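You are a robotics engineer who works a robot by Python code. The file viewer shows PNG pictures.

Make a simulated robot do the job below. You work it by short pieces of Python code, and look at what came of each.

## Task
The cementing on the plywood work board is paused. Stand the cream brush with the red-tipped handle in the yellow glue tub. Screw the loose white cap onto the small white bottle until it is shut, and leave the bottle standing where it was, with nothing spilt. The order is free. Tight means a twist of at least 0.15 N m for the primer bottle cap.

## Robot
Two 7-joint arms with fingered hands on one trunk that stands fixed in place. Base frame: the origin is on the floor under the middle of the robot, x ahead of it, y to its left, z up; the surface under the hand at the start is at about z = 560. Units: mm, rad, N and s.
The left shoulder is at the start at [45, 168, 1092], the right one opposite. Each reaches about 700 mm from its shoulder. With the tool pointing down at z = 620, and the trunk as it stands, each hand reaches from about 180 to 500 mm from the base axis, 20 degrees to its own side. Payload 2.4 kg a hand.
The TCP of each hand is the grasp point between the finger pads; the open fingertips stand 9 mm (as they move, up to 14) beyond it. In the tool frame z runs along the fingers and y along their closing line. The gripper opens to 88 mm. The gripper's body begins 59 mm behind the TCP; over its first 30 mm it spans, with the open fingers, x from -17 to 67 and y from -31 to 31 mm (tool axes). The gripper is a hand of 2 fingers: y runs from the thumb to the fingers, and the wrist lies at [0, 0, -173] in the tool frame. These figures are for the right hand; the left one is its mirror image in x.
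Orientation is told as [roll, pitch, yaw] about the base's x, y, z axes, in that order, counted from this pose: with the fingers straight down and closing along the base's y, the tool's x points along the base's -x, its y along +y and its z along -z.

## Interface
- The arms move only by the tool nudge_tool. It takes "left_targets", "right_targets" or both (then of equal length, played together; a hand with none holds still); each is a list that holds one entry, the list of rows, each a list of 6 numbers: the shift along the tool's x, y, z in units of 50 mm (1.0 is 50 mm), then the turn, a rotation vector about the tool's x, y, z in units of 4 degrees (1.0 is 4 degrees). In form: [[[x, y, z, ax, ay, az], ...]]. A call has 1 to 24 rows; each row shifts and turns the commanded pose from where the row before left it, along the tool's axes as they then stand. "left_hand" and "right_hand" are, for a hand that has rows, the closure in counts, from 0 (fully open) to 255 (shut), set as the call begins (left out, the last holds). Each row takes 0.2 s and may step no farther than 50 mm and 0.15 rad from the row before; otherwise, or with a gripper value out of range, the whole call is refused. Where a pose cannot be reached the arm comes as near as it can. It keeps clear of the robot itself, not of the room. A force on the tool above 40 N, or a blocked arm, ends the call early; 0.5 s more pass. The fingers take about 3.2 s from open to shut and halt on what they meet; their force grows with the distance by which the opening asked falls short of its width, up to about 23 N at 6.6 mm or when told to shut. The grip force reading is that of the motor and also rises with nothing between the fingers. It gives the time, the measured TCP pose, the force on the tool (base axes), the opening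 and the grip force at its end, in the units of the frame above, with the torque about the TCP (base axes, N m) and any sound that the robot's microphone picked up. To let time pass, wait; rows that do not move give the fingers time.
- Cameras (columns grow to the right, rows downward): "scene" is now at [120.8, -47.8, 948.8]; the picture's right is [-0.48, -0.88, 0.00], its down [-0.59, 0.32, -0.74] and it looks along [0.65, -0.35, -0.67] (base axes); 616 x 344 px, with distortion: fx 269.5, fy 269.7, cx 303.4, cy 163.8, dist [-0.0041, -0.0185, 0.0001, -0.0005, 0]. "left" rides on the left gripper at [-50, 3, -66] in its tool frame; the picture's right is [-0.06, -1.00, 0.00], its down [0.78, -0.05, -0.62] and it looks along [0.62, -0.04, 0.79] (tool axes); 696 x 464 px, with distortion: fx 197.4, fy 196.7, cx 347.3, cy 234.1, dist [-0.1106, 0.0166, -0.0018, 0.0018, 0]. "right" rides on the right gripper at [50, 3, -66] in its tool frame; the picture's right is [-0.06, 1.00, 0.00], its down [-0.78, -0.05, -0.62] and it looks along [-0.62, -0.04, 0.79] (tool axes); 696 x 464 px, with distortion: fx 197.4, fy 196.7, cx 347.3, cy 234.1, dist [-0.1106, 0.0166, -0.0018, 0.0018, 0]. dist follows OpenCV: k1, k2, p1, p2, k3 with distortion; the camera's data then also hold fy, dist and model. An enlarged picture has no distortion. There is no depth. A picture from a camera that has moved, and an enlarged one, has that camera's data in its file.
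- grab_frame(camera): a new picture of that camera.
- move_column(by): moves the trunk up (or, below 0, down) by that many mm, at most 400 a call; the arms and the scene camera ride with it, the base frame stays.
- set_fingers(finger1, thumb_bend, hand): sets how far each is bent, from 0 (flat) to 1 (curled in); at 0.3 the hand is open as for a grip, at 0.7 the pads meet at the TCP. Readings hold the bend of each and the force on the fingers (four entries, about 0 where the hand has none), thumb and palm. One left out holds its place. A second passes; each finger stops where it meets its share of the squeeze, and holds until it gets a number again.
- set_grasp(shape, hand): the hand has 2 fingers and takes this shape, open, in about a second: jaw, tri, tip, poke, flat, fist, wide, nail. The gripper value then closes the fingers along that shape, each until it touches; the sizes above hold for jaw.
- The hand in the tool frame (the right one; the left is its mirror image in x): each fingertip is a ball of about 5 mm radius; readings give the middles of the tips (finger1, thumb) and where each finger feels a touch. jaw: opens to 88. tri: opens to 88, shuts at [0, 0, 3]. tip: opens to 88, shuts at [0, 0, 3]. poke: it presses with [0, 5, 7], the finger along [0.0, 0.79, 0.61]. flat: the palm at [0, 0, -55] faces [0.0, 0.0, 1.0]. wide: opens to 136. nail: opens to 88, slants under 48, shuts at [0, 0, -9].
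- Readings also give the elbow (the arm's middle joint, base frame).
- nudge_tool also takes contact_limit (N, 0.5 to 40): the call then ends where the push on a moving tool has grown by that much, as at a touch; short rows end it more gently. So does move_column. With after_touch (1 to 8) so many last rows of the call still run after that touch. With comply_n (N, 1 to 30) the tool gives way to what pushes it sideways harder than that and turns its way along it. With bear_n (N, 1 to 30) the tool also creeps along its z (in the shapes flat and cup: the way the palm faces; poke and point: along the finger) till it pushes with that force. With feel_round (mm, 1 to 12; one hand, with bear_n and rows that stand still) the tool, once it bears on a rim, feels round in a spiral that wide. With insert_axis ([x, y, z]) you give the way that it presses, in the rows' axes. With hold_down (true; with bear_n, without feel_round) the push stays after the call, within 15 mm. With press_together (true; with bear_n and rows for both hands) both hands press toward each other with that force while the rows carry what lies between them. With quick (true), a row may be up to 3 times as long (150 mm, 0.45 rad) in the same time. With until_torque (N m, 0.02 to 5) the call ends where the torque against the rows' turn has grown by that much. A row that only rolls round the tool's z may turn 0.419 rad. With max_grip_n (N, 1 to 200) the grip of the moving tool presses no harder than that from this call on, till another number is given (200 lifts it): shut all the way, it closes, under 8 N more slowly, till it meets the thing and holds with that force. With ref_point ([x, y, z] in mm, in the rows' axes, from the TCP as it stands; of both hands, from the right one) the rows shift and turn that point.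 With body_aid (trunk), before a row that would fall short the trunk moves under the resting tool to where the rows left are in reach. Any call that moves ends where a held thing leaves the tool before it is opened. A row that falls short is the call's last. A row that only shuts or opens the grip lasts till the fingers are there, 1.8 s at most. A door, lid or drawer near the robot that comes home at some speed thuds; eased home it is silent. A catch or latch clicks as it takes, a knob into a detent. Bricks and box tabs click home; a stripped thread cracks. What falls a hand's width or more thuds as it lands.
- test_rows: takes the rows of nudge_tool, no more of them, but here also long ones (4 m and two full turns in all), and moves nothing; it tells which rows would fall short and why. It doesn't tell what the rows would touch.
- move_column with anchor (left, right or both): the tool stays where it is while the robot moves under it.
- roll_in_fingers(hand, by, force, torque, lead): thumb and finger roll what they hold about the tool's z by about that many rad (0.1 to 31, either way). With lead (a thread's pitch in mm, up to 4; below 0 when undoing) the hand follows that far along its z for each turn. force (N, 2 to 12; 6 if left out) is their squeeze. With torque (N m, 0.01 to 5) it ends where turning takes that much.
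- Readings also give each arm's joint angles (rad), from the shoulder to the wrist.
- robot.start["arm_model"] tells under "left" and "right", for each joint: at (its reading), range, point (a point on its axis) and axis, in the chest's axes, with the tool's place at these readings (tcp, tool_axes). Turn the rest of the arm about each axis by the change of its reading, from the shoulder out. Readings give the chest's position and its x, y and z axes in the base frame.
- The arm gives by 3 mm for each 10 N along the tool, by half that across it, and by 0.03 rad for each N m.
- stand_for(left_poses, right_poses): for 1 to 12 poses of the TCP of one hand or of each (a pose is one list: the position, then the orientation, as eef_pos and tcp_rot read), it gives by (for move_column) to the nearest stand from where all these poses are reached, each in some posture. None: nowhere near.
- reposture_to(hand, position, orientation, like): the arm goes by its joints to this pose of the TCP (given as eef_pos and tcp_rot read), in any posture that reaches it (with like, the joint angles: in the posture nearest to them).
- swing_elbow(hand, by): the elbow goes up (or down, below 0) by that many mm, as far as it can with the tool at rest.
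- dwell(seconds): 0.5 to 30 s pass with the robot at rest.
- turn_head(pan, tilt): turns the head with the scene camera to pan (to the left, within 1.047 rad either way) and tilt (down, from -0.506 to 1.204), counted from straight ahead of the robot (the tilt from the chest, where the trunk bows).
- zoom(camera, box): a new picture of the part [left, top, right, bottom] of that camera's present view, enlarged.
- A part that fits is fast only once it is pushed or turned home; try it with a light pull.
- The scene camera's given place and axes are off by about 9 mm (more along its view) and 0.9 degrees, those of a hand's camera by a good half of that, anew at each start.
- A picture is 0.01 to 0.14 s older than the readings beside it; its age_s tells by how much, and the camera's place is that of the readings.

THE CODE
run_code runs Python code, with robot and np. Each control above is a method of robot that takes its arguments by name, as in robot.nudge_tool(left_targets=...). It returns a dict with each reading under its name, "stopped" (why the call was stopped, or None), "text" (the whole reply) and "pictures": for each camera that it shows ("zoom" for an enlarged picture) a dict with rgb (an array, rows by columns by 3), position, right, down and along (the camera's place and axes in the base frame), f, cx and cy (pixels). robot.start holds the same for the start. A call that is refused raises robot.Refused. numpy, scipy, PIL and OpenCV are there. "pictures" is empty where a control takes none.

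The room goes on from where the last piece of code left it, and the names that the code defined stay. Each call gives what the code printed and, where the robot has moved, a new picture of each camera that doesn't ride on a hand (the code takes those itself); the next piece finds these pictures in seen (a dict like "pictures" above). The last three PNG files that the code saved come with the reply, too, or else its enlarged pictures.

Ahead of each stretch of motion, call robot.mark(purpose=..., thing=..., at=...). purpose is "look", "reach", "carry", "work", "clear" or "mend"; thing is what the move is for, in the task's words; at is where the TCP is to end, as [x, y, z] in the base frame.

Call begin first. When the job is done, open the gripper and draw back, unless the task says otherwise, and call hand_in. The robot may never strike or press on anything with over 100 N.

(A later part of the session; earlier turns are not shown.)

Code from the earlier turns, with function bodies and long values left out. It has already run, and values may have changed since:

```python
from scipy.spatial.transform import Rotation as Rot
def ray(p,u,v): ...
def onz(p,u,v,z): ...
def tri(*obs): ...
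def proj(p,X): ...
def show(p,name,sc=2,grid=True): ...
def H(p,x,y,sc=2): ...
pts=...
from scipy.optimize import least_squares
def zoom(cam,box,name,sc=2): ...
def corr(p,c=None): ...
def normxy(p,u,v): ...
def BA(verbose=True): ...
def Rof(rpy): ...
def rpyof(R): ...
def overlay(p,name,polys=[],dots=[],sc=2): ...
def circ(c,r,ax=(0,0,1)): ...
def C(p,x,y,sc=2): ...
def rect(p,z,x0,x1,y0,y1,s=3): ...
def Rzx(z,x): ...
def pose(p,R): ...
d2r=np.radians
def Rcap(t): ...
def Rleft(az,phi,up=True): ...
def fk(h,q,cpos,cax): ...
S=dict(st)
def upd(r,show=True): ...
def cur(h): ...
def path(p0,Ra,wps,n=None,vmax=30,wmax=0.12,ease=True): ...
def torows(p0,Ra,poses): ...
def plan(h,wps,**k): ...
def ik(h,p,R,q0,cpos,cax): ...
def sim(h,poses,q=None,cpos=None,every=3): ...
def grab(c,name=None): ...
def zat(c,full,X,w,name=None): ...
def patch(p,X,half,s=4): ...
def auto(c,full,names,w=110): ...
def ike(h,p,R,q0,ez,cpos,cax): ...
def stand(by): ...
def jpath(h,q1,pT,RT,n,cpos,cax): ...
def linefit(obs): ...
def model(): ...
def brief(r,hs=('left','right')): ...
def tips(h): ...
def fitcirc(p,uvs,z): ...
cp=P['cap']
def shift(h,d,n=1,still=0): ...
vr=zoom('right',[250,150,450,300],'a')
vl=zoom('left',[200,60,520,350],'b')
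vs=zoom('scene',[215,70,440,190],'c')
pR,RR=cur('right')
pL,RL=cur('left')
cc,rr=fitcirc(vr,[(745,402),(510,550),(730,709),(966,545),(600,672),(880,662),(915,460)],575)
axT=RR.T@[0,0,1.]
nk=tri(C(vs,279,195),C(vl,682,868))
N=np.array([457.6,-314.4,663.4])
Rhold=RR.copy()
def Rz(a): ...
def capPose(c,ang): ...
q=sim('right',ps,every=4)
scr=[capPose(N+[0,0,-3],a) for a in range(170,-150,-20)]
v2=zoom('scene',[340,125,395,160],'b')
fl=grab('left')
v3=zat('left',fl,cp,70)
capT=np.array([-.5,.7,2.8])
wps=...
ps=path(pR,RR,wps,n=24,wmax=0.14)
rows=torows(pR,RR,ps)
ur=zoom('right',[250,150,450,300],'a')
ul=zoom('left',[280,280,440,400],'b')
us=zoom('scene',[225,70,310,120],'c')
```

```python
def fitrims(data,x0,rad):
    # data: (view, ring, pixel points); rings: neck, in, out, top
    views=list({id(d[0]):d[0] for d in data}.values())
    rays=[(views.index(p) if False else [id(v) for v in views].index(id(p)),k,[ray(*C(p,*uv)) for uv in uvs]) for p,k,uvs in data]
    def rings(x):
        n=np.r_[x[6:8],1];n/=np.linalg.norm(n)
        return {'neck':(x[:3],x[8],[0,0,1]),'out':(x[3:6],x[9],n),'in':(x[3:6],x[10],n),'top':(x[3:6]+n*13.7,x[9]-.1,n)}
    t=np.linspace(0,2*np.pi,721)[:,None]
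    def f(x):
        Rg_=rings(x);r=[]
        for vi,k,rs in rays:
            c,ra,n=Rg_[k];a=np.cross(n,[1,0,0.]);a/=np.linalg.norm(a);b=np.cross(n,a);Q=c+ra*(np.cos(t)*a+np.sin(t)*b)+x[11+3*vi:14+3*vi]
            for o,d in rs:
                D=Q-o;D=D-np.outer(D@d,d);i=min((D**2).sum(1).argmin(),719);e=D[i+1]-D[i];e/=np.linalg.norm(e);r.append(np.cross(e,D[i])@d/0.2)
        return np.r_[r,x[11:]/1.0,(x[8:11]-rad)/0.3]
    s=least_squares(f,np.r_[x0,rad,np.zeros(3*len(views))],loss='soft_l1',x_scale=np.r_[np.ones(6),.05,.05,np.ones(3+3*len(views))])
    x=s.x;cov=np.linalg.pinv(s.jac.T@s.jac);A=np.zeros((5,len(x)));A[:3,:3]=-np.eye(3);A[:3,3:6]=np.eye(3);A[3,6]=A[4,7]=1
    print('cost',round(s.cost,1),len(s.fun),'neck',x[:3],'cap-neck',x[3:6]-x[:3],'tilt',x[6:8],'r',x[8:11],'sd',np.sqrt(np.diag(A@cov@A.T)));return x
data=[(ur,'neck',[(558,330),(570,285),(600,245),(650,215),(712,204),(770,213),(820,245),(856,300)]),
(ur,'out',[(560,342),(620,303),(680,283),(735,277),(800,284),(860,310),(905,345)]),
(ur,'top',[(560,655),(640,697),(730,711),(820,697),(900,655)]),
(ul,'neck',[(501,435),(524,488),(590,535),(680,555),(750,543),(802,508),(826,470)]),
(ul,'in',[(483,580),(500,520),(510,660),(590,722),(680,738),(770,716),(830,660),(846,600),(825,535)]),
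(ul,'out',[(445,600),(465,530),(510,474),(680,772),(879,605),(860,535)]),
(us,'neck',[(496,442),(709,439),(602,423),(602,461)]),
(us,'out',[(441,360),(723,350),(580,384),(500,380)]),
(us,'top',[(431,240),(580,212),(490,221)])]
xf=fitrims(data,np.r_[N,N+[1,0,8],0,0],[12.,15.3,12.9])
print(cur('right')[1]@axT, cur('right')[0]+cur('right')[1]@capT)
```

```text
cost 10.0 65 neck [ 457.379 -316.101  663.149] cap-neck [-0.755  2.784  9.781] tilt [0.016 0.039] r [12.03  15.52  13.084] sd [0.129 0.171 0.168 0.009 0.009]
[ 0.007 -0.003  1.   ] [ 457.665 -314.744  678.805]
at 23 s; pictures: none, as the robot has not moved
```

```python
p,R=cur('right');cb=p+R@capT-np.array([0,0,7.])
dR=Rot.from_rotvec(np.cross([0.012,0.032,1],[0,0,1])).as_matrix()
tgt=cb+[0.75,-2.75,-7.8]+dR@(p-cb)
robot.mark(purpose='carry',thing='loose white cap',at=[float(a) for a in tgt])
r=brief(robot.nudge_tool(right_targets=plan('right',[(tgt,dR@R)],n=3)),('right',))
ur=zoom('right',[250,150,450,300],'a');ul=zoom('left',[280,280,440,400],'b');us=zoom('scene',[225,70,310,120],'c')
```

```text
t 24.1 stopped None
  right_eef_pos: [459.8, -317.6, 675.1]
  right_tcp_rot: [-0.002, -0.175, 1.484]
  right_wrist_force: [0.2, -0.2, -0.1]
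  right_ft_torque: [-0.01, 0.0, 0.01]
  right_finger_gap: 26.4
  right_grasp_force: 15.8
  right_bend: [0.59, 0.58]
  right_finger forces: [14.6, 0.1, 0.1, 0.0, 14.6, 0.1]
  right_fingertips: [[0.3, 17.8, 3.0], [0.2, -16.6, 2.2]]
  right_touch: [[0.2, 16.8, 3.4], [-0.8, -15.6, 1.8]]
  right_joint angles: [1.337, 1.143, -0.754, 1.634, 1.515, -1.796, -2.648]
  right_elbow: [217.9, -405.2, 777.9]
  right joints allow a turn about the tool's z of: [5.585, -0.349]
  chest position: [82.7, -2.8, 835.0]
at 24 s; pictures: scene, a.png, b.png, c.png
```

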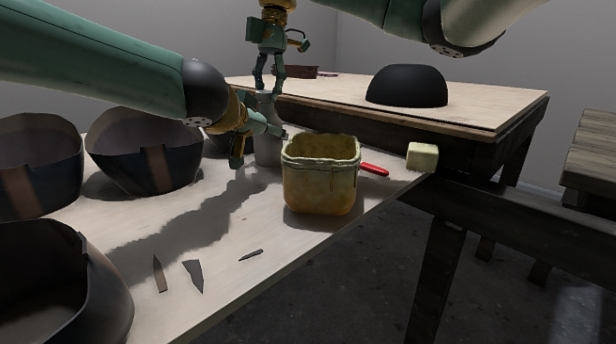

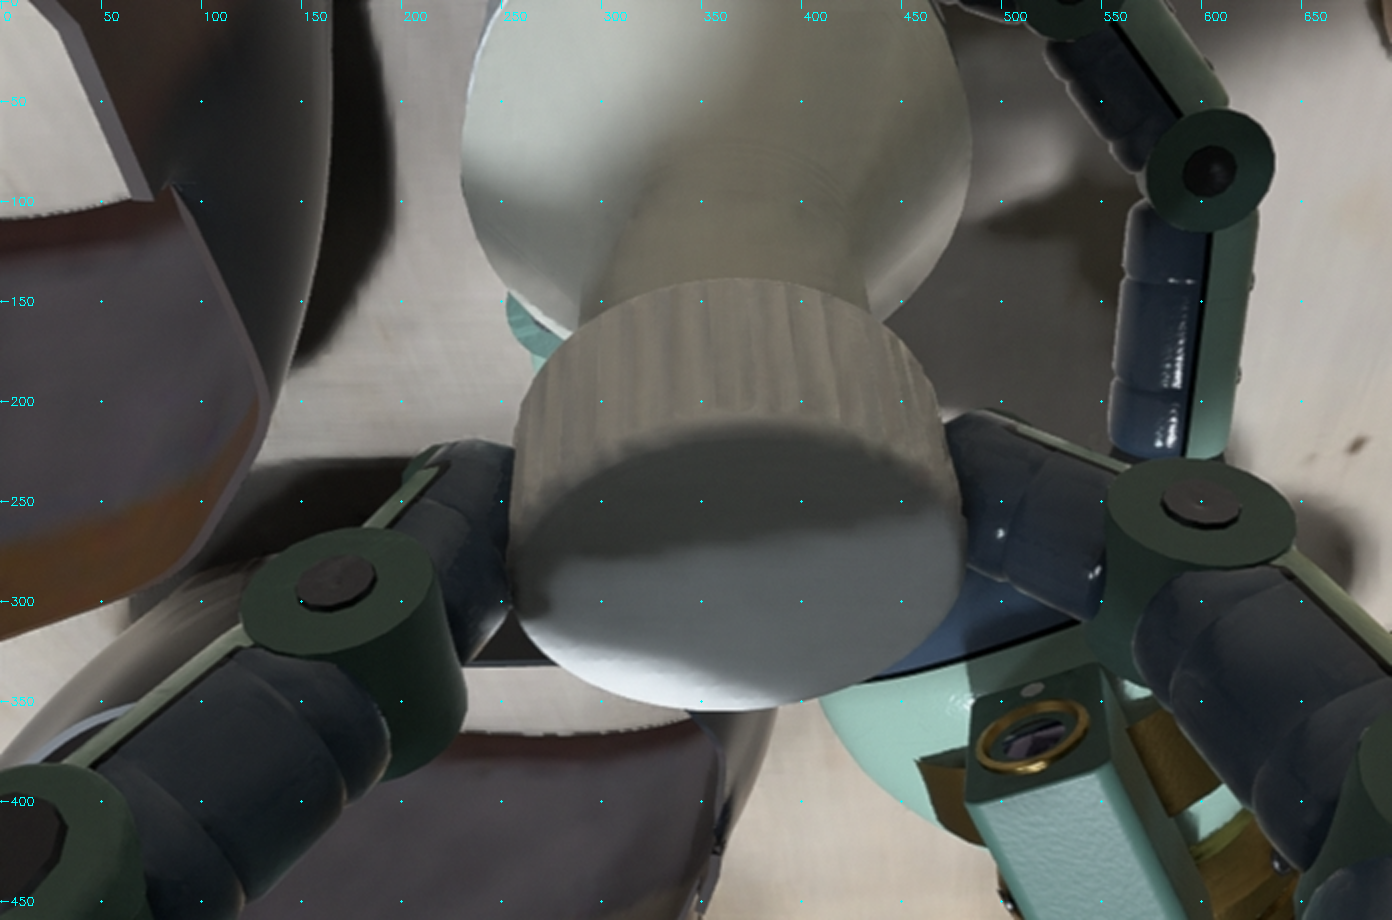

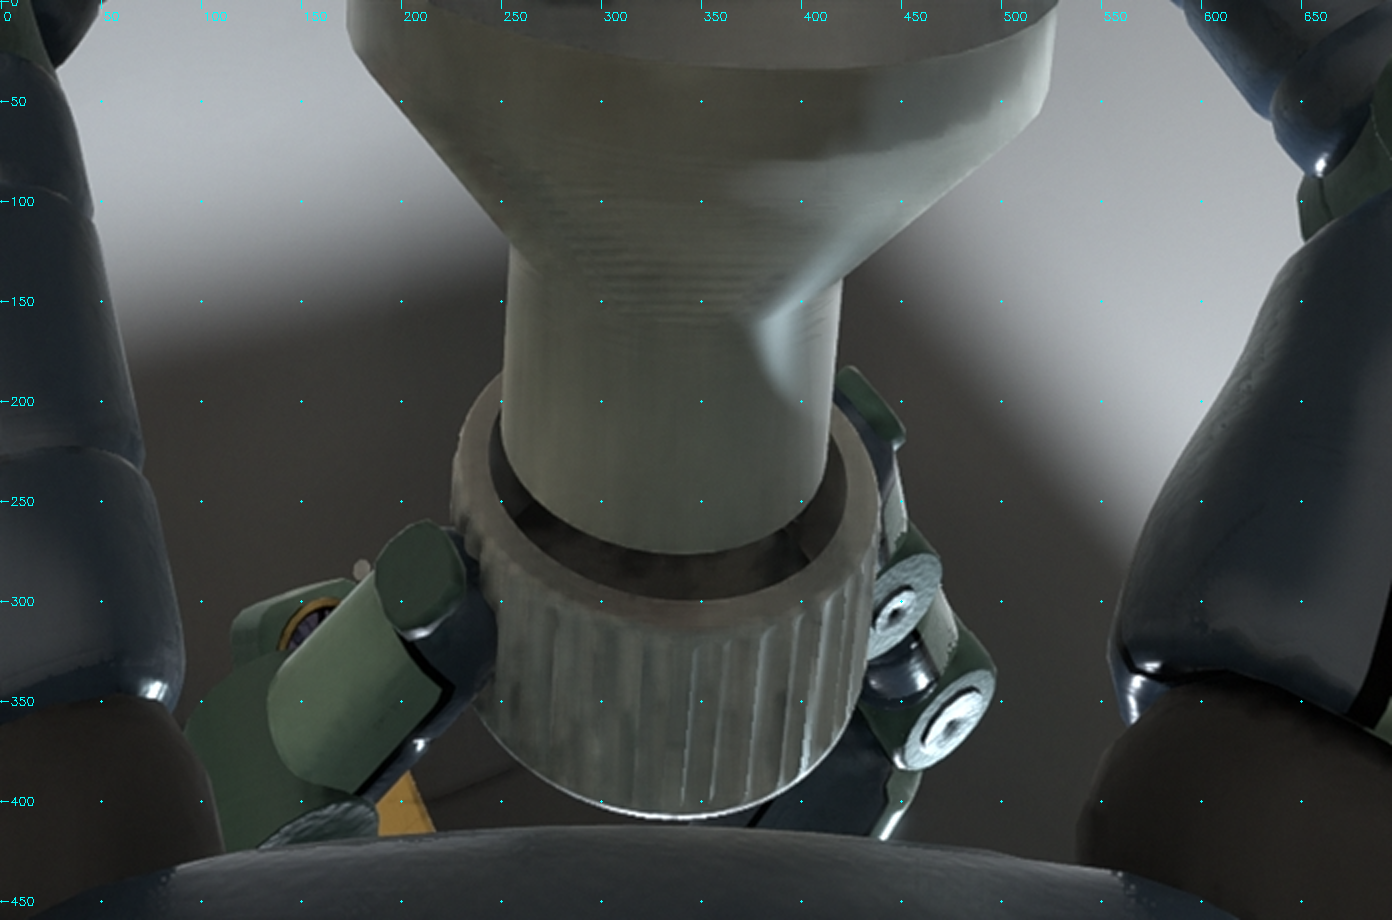

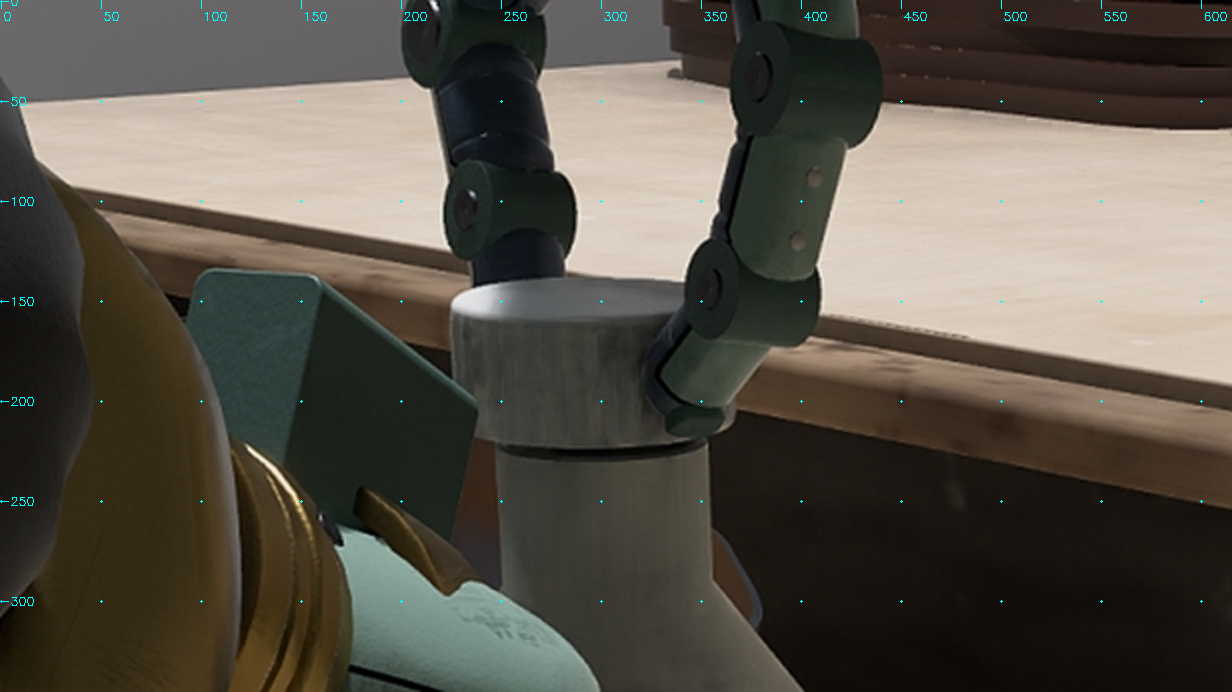

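```python
rows=[shift('right',[-.2,-.7,-1.0])[0]+shift('right',[0,0,-12],10)[0]]
robot.mark(purpose='carry',thing='loose white cap',at=[459.5,-318.3,662])
r=brief(robot.nudge_tool(right_targets=rows,contact_limit=3))
ur=zoom('right',[250,150,450,300],'a');ul=zoom('left',[280,280,440,400],'b');us=zoom('scene',[225,70,310,120],'c')
```

```text
t 26.9 stopped stopped in row 11 (right hand): the force on the tool changed by as much as was asked; the commanded pose now lies on the row's line, as far along as the tool got
  left_eef_pos: [452.1, -314.6, 608.2]
  left_tcp_rot: [0.009, 1.047, 1.993]
  left_wrist_force: [-0.4, 0.1, -0.2]
  left_ft_torque: [-0.02, 0.0, 0.02]
  left_finger_gap: 39.8
  left_grasp_force: 15.7
  left_bend: [0.57, 0.48]
  left_finger forces: [15.9, 0.0, 0.0, 0.0, 16.3, 0.0]
  left_fingertips: [[-0.6, 20.4, 2.4], [-0.4, -31.7, 3.1]]
  left_touch: [[0.4, 17.9, 2.8], [0.3, -29.2, 3.4]]
  left_joint angles: [1.784, -0.353, -1.997, 1.121, 0.564, -0.316, -0.339]
  left_elbow: [340.0, 52.4, 789.8]
  right_eef_pos: [457.2, -319.3, 663.8]
  right_tcp_rot: [-0.002, -0.175, 1.482]
  right_wrist_force: [-1.1, 0.7, 2.9]
  right_ft_torque: [-0.01, 0.07, -0.01]
  right_finger_gap: 26.3
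  right_grasp_force: 16.6
  right_bend: [0.59, 0.58]
  right_finger forces: [15.4, 0.1, 0.0, 0.0, 14.7, 0.0]
  right_fingertips: [[0.3, 17.8, 3.0], [0.2, -16.6, 2.2]]
  right_touch: [[0.0, 16.2, 3.3], [0.2, -13.7, 2.3]]
  right_joint angles: [1.309, 1.147, -0.759, 1.632, 1.506, -1.768, -2.658]
  right_elbow: [215.2, -405.1, 775.4]
  right joints allow a turn about the tool's z of: [5.585, -0.349]
  chest position: [82.5, -2.6, 835.1]
  stopped in row 11 (right hand): the force on the tool changed by as much as was asked; the commanded pose now lies on the row's line, as far along as the tool got
at 27 s; pictures: scene, a.png, b.png, c.png
```

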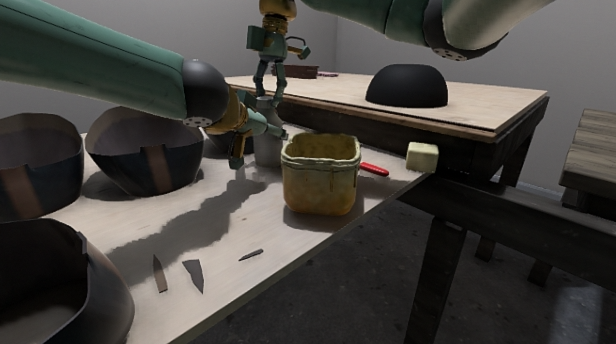

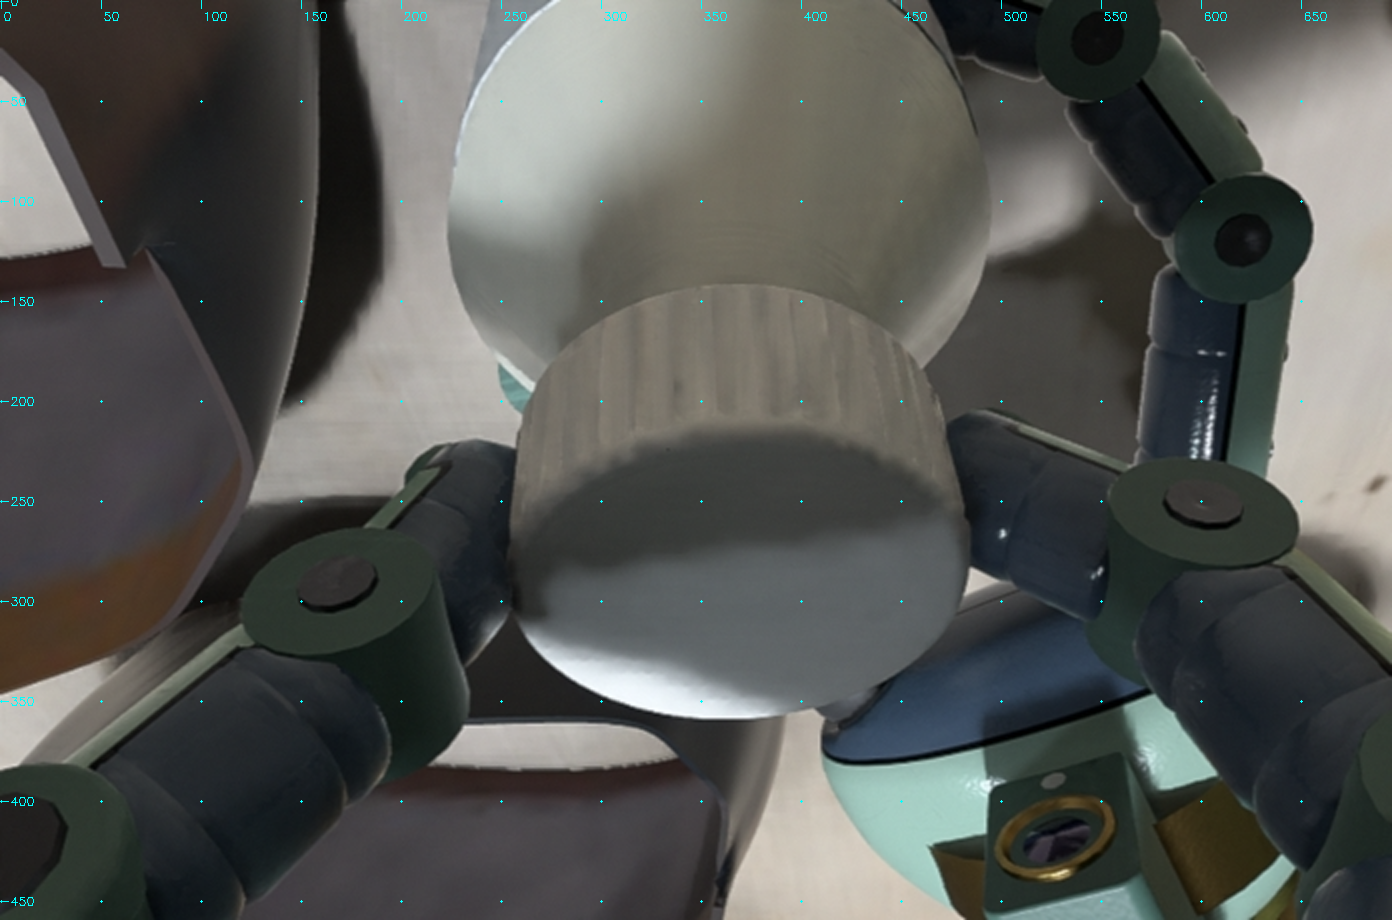

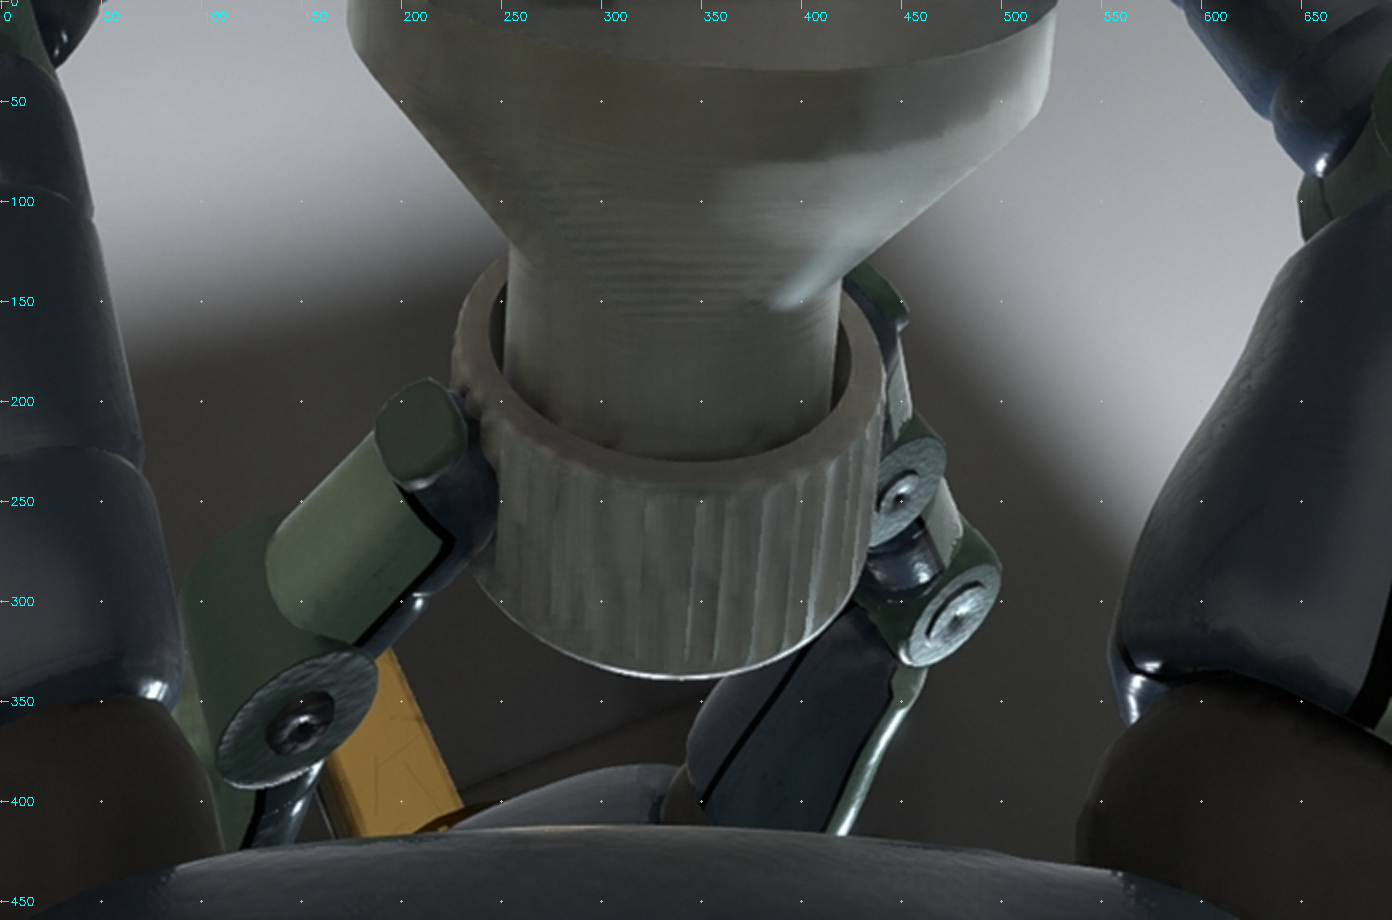

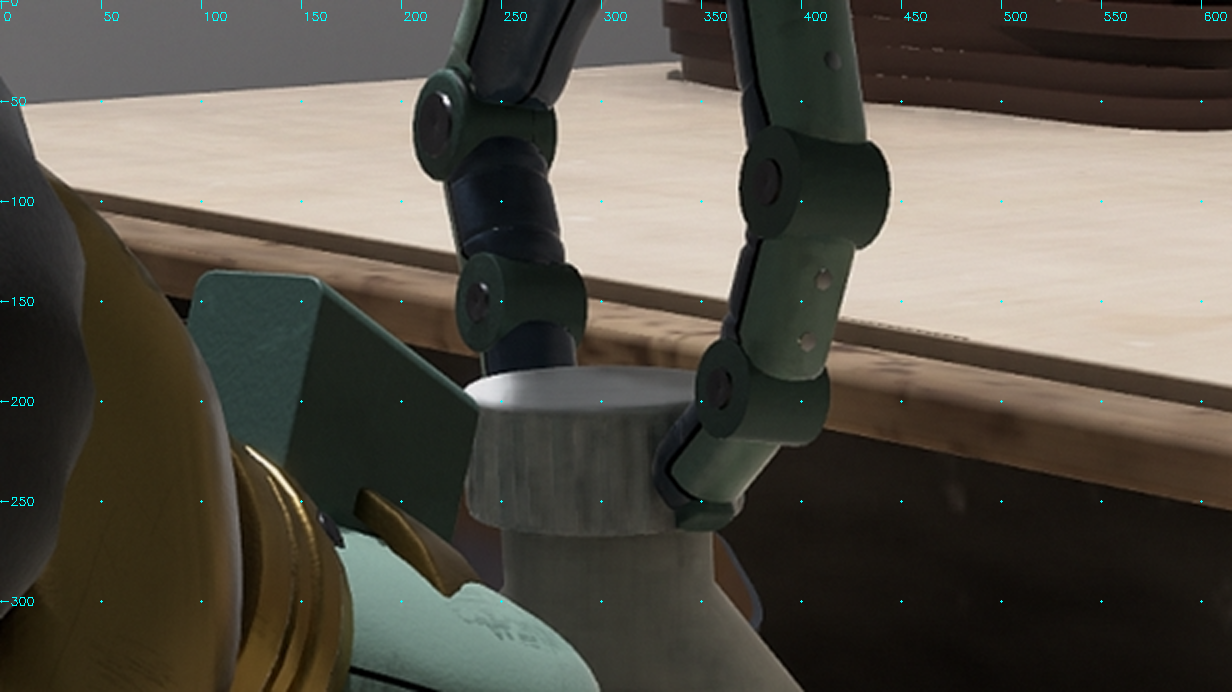

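```python
p,R=cur('right');dn=R.T@np.array([0,0,-1.]);capT=np.array([-.9,.7,2.6])
def screw(n,deg): return [[[0.,0.,0.]+[float(a) for a in dn*deg/4]]*n]
robot.mark(purpose='work',thing='loose white cap',at=[457.5,-316,661])
r=brief(robot.nudge_tool(right_targets=screw(24,8.3),ref_point=[float(a) for a in capT],bear_n=3,insert_axis=[float(a) for a in dn],until_torque=0.2))
ur=zoom('right',[250,150,450,300],'a');ul=zoom('left',[200,90,520,400],'b');us=zoom('scene',[215,40,330,170],'c')
```

```text
t 32.3 stopped None
  left_eef_pos: [451.8, -314.9, 608.3]
  left_tcp_rot: [0.008, 1.047, 1.991]
  left_wrist_force: [-0.5, -2.2, -0.2]
  left_ft_torque: [0.03, -0.04, -0.02]
  left_finger_gap: 39.7
  left_grasp_force: 16.4
  left_bend: [0.56, 0.49]
  left_finger forces: [16.7, 0.0, 0.1, 0.0, 15.3, 0.0]
  left_fingertips: [[0.1, 21.9, 3.0], [0.3, -31.1, 3.1]]
  left_touch: [[-0.8, 18.1, 2.3], [0.2, -28.5, 2.5]]
  left_joint angles: [1.784, -0.354, -1.997, 1.121, 0.564, -0.314, -0.339]
  left_elbow: [340.0, 52.4, 789.8]
  right_eef_pos: [457.4, -316.1, 661.6]
  right_tcp_rot: [0.0, -0.175, -1.994]
  right_wrist_force: [1.0, 1.3, 1.7]
  right_ft_torque: [-0.02, -0.01, 0.04]
  right_finger_gap: 26.4
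  right_grasp_force: 15.8
  right_bend: [0.59, 0.58]
  right_finger forces: [15.5, 0.1, 0.0, 0.1, 15.6, 0.1]
  right_fingertips: [[0.3, 17.8, 3.0], [0.2, -16.6, 2.2]]
  right_touch: [[0.0, 16.5, 3.6], [-0.2, -14.4, 1.8]]
  right_joint angles: [1.354, 1.004, -0.799, 1.689, 1.199, -2.035, 0.915]
  right_elbow: [246.3, -384.9, 763.2]
  right joints allow a turn about the tool's z of: [2.094, -3.84]
  chest position: [83.2, -2.5, 833.5]
at 32 s; pictures: scene, a.png, b.png, c.png
```

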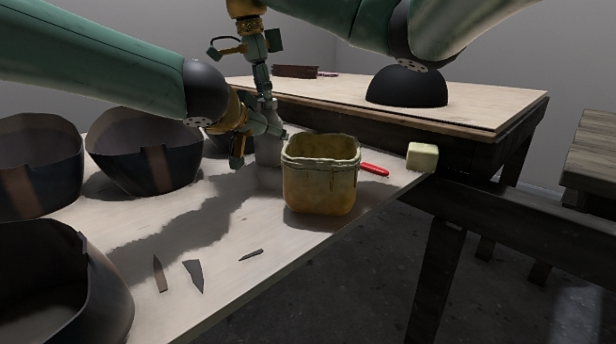

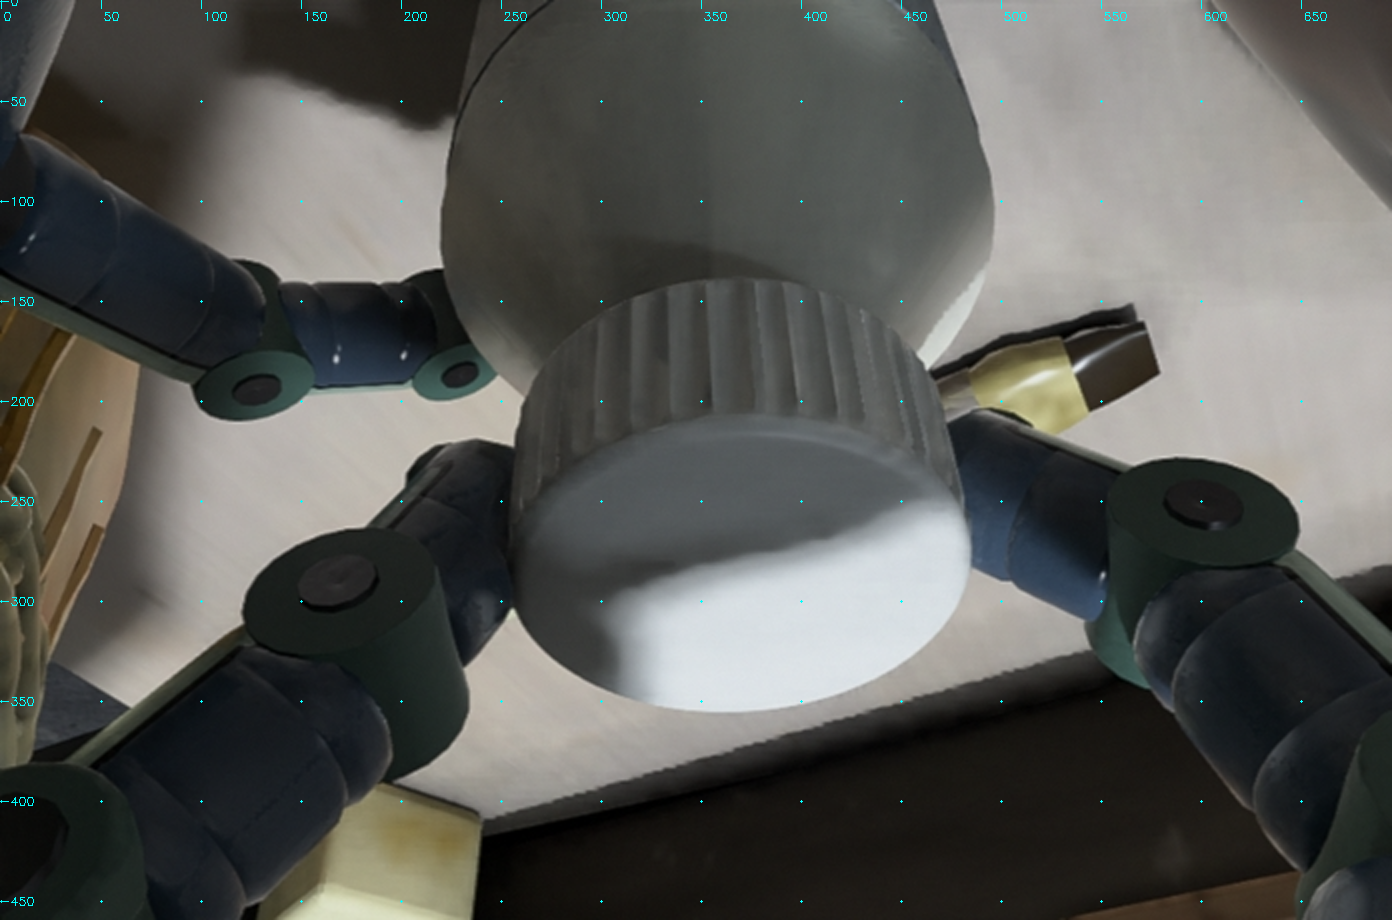

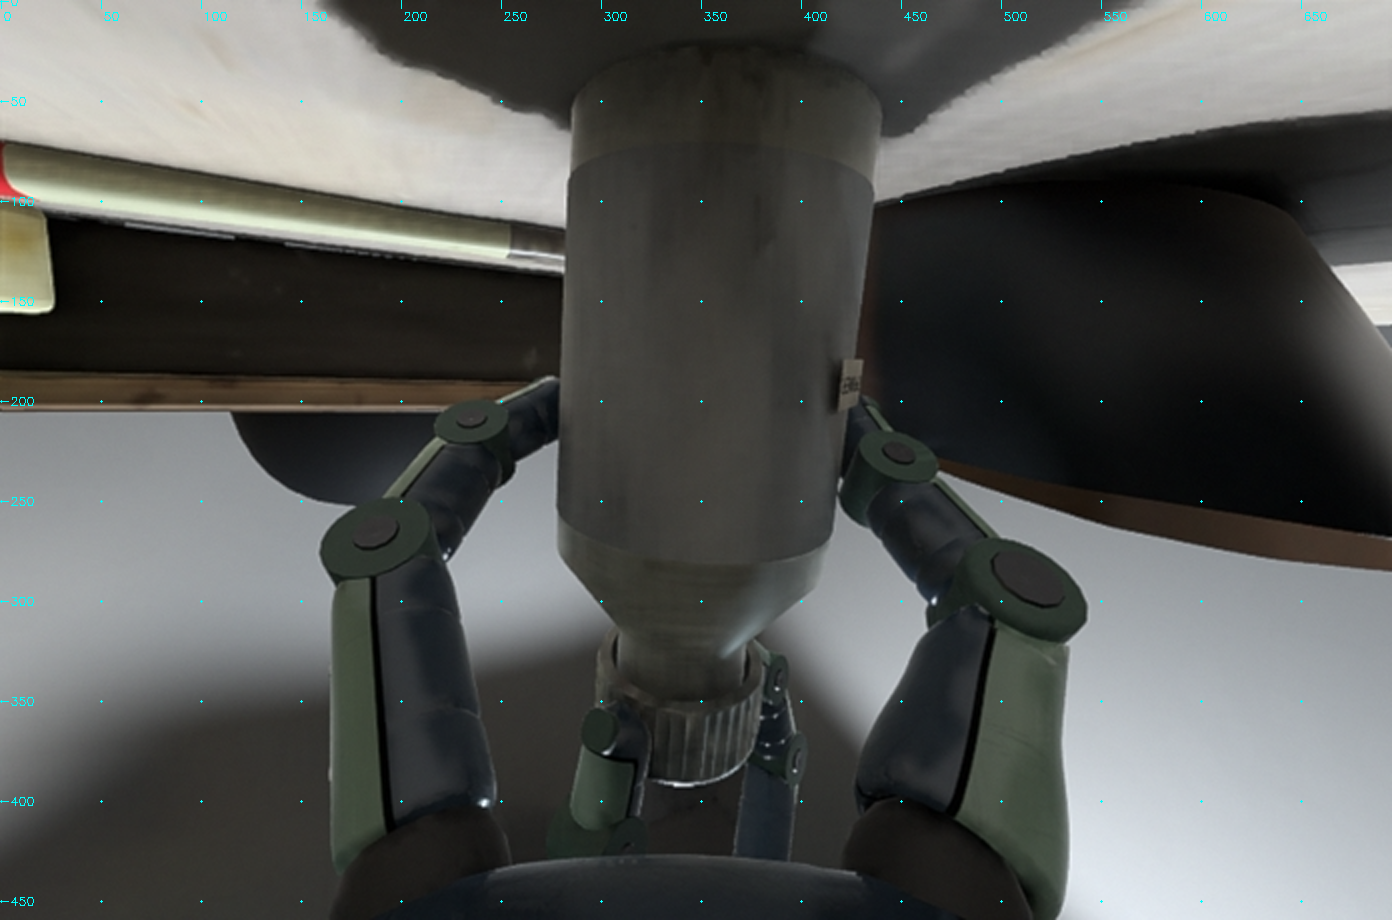

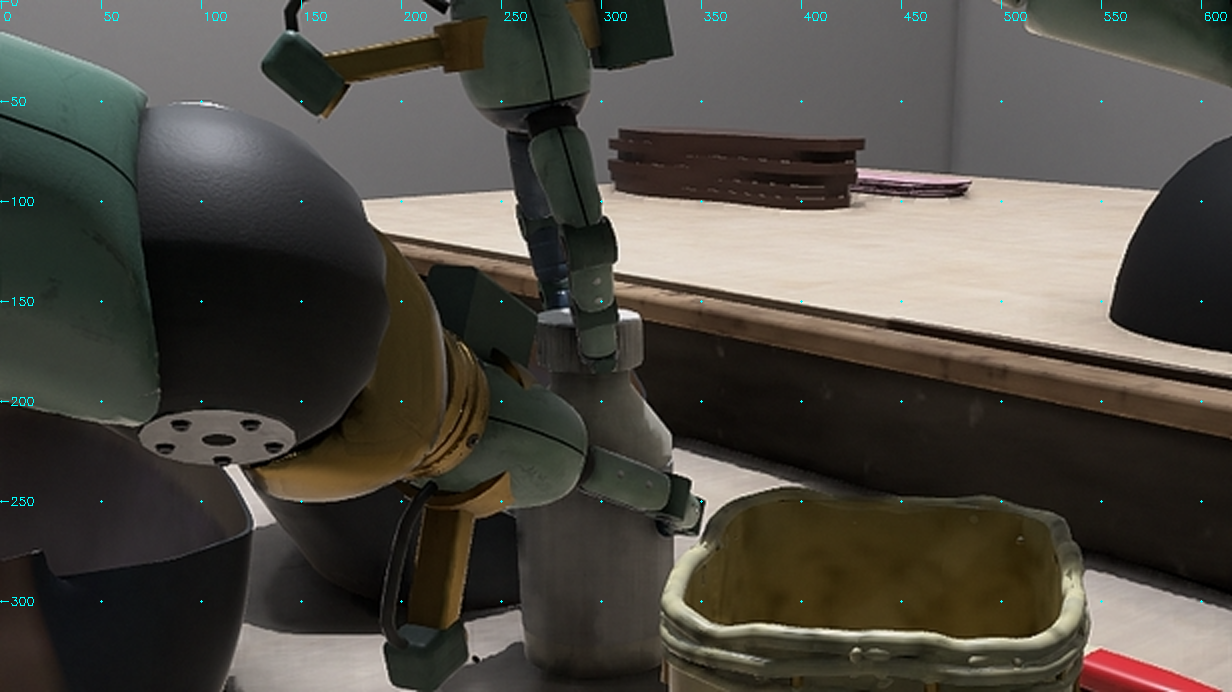

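```python
robot.mark(purpose='work',thing='loose white cap',at=[457.5,-316,660.5])
r=brief(robot.nudge_tool(right_targets=screw(22,5.1),ref_point=[float(a) for a in capT],bear_n=3,insert_axis=[float(a) for a in dn],until_torque=0.19,max_grip_n=23))
ur=zoom('right',[250,150,450,300],'a');ul=zoom('left',[200,90,520,400],'b');us=zoom('scene',[225,70,310,120],'c')
```

```text
t 36.0 stopped stopped in row 15 (right hand): the torque grew by the amount asked; the commanded pose is now the measured one
  left_eef_pos: [451.3, -316.8, 608.9]
  left_tcp_rot: [0.006, 1.045, 1.978]
  left_wrist_force: [2.2, -2.0, 0.6]
  left_ft_torque: [0.04, 0.0, -0.16]
  left_finger_gap: 39.7
  left_grasp_force: 15.6
  left_bend: [0.57, 0.48]
  left_finger forces: [15.5, 0.0, 0.0, 0.0, 15.5, 0.1]
  left_fingertips: [[1.0, 20.8, 2.9], [0.3, -31.1, 3.1]]
  left_touch: [[0.2, 18.6, 3.0], [-0.7, -28.1, 3.0]]
  left_joint angles: [1.791, -0.354, -2.005, 1.119, 0.574, -0.3, -0.344]
  left_elbow: [337.5, 52.9, 791.4]
  right_eef_pos: [459.0, -316.0, 660.3]
  right_tcp_rot: [0.001, -0.175, 3.091]
  right_wrist_force: [-0.3, 1.2, 1.0]
  right_ft_torque: [-0.03, 0.02, 0.18]
  right_finger_gap: 26.6
  right_grasp_force: 22.3
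  right_bend: [0.59, 0.58]
  right_finger forces: [22.8, 0.0, 0.0, 0.0, 23.9, 0.1]
  right_fingertips: [[0.3, 17.8, 3.0], [-0.1, -16.2, 2.0]]
  right_touch: [[-0.3, 16.5, 3.0], [0.1, -14.3, 2.0]]
  right_joint angles: [1.401, 0.986, -0.819, 1.518, 1.356, -2.033, 2.037]
  right_elbow: [251.2, -382.7, 765.6]
  right joints allow a turn about the tool's z of: [0.873, -5.061]
  chest position: [83.3, -2.6, 833.5]
  stopped in row 15 (right hand): the torque grew by the amount asked; the commanded pose is now the measured one
at 36 s; pictures: scene, a.png, b.png, c.png
```

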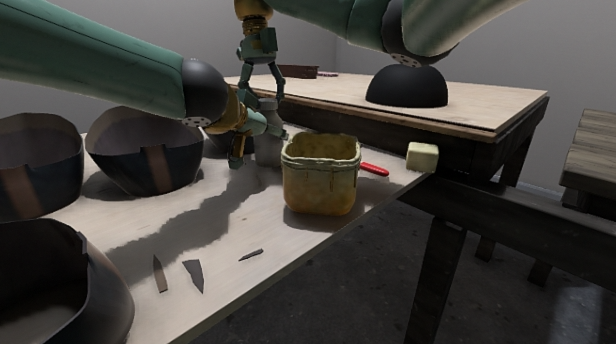

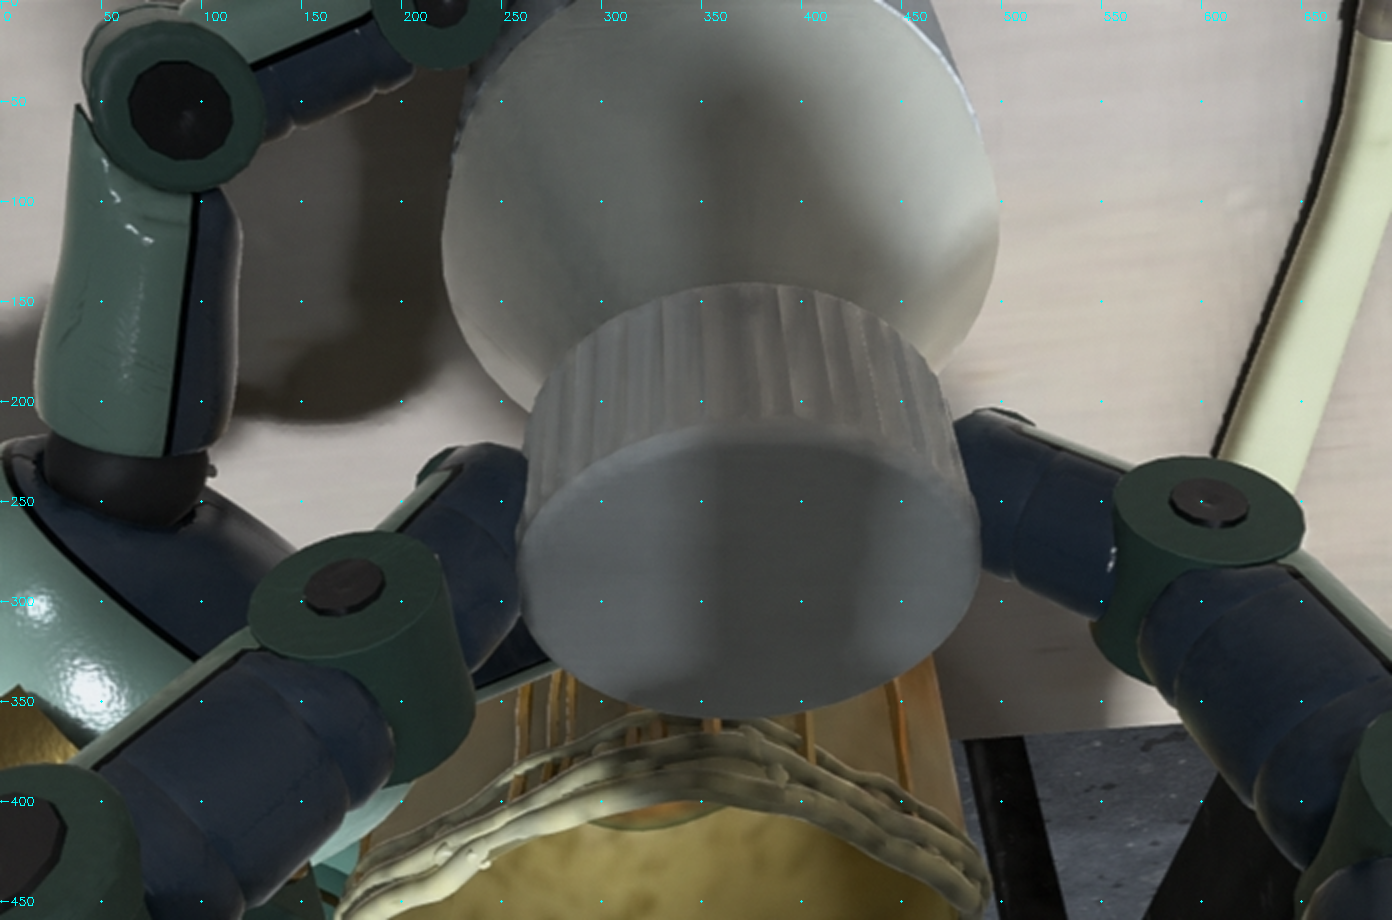

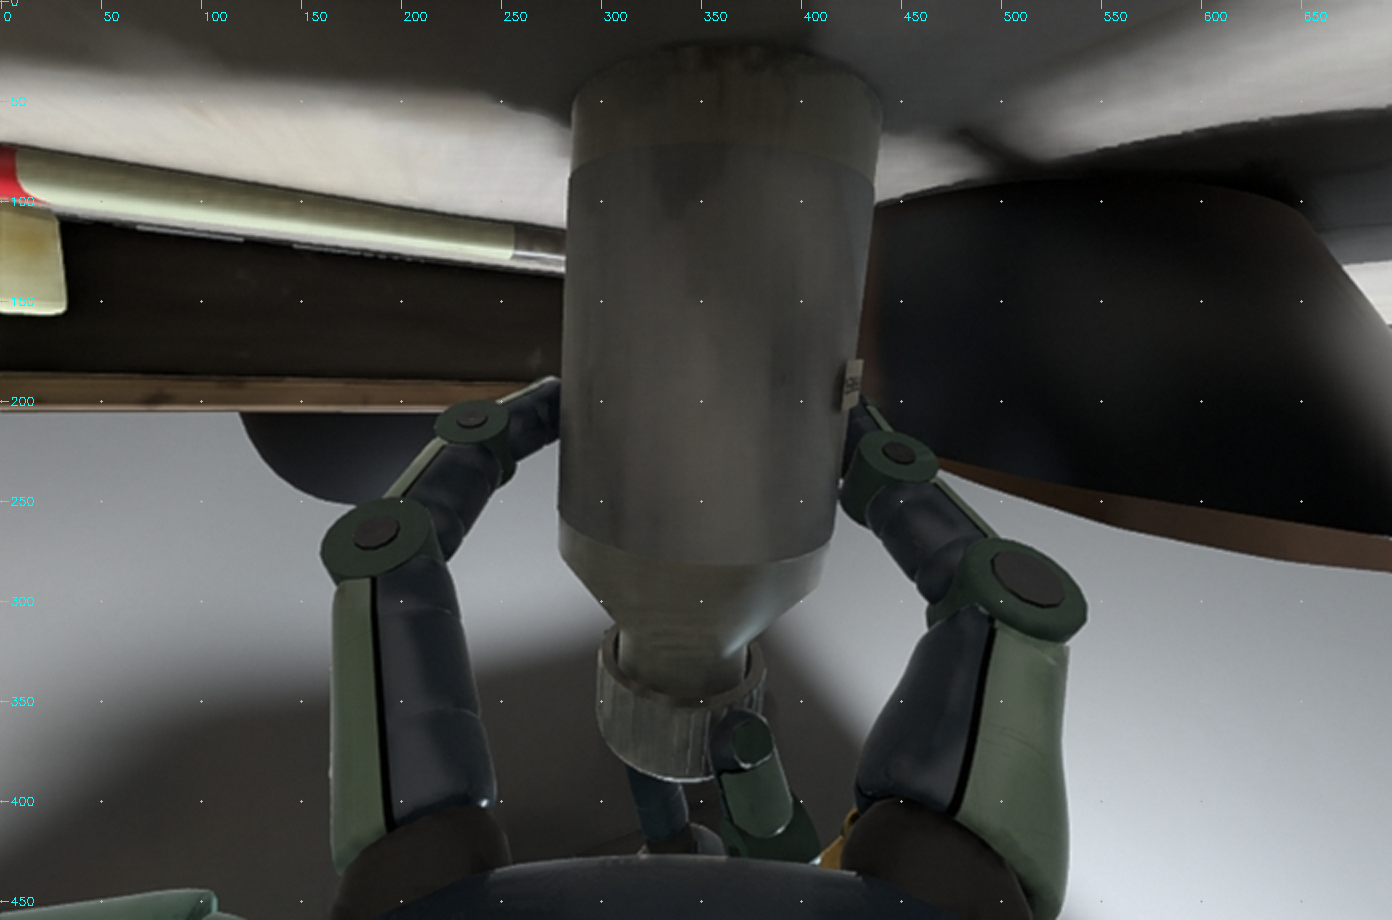

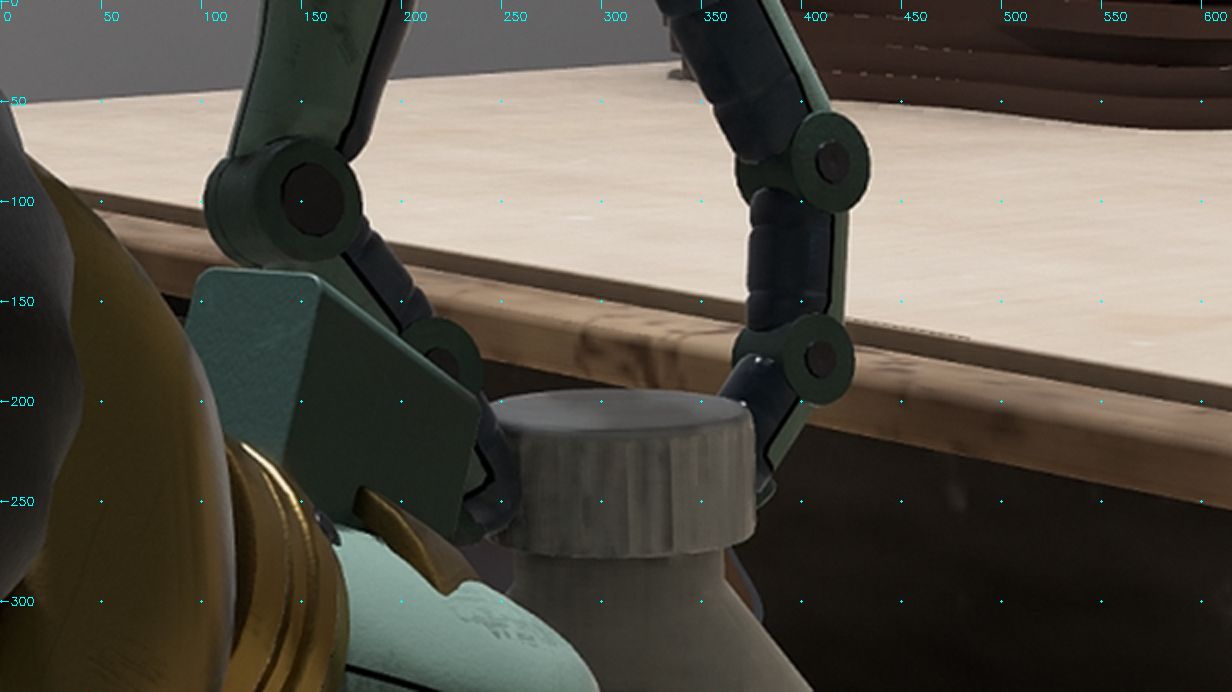

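```python
robot.mark(purpose='work',thing='loose white cap',at=[458.5,-316,660.3])
r=brief(robot.nudge_tool(right_targets=screw(8,1.2),ref_point=[float(a) for a in capT],until_torque=0.08))
ur=zoom('right',[250,150,450,300],'a');ul=zoom('left',[200,90,520,400],'b');us=zoom('scene',[225,70,310,120],'c')
```

```text
t 37.5 stopped stopped in row 4 (right hand): the torque grew by the amount asked; the commanded pose is now the measured one
  left_eef_pos: [451.2, -316.7, 608.8]
  left_tcp_rot: [0.007, 1.044, 1.97]
  left_wrist_force: [0.0, -0.9, -0.1]
  left_ft_torque: [0.03, -0.02, -0.24]
  left_finger_gap: 39.3
  left_grasp_force: 15.7
  left_bend: [0.57, 0.48]
  left_finger forces: [15.8, 0.0, 0.1, 0.1, 16.3, 0.0]
  left_fingertips: [[1.0, 20.8, 2.9], [0.3, -31.1, 3.1]]
  left_touch: [[0.2, 18.9, 3.3], [-0.4, -29.3, 3.5]]
  left_joint angles: [1.798, -0.356, -2.012, 1.117, 0.585, -0.288, -0.347]
  left_elbow: [340.6, 50.1, 795.3]
  right_eef_pos: [459.4, -315.6, 660.4]
  right_tcp_rot: [0.002, -0.181, 3.018]
  right_wrist_force: [-0.8, 1.0, 1.4]
  right_ft_torque: [-0.03, -0.02, 0.23]
  right_finger_gap: 26.6
  right_grasp_force: 22.8
  right_bend: [0.59, 0.58]
  right_finger forces: [23.3, 0.0, 0.1, 0.1, 23.8, 0.0]
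  right_fingertips: [[0.3, 17.8, 3.0], [-0.1, -16.2, 2.0]]
  right_touch: [[0.2, 17.2, 3.0], [-0.2, -14.2, 1.3]]
  right_joint angles: [1.466, 1.014, -0.923, 1.508, 1.419, -1.984, 2.117]
  right_elbow: [251.7, -387.8, 775.9]
  right joints allow a turn about the tool's z of: [0.873, -5.061]
  chest position: [83.3, -2.6, 833.5]
  stopped in row 4 (right hand): the torque grew by the amount asked; the commanded pose is now the measured one
at 37 s; pictures: scene, a.png, b.png, c.png
```

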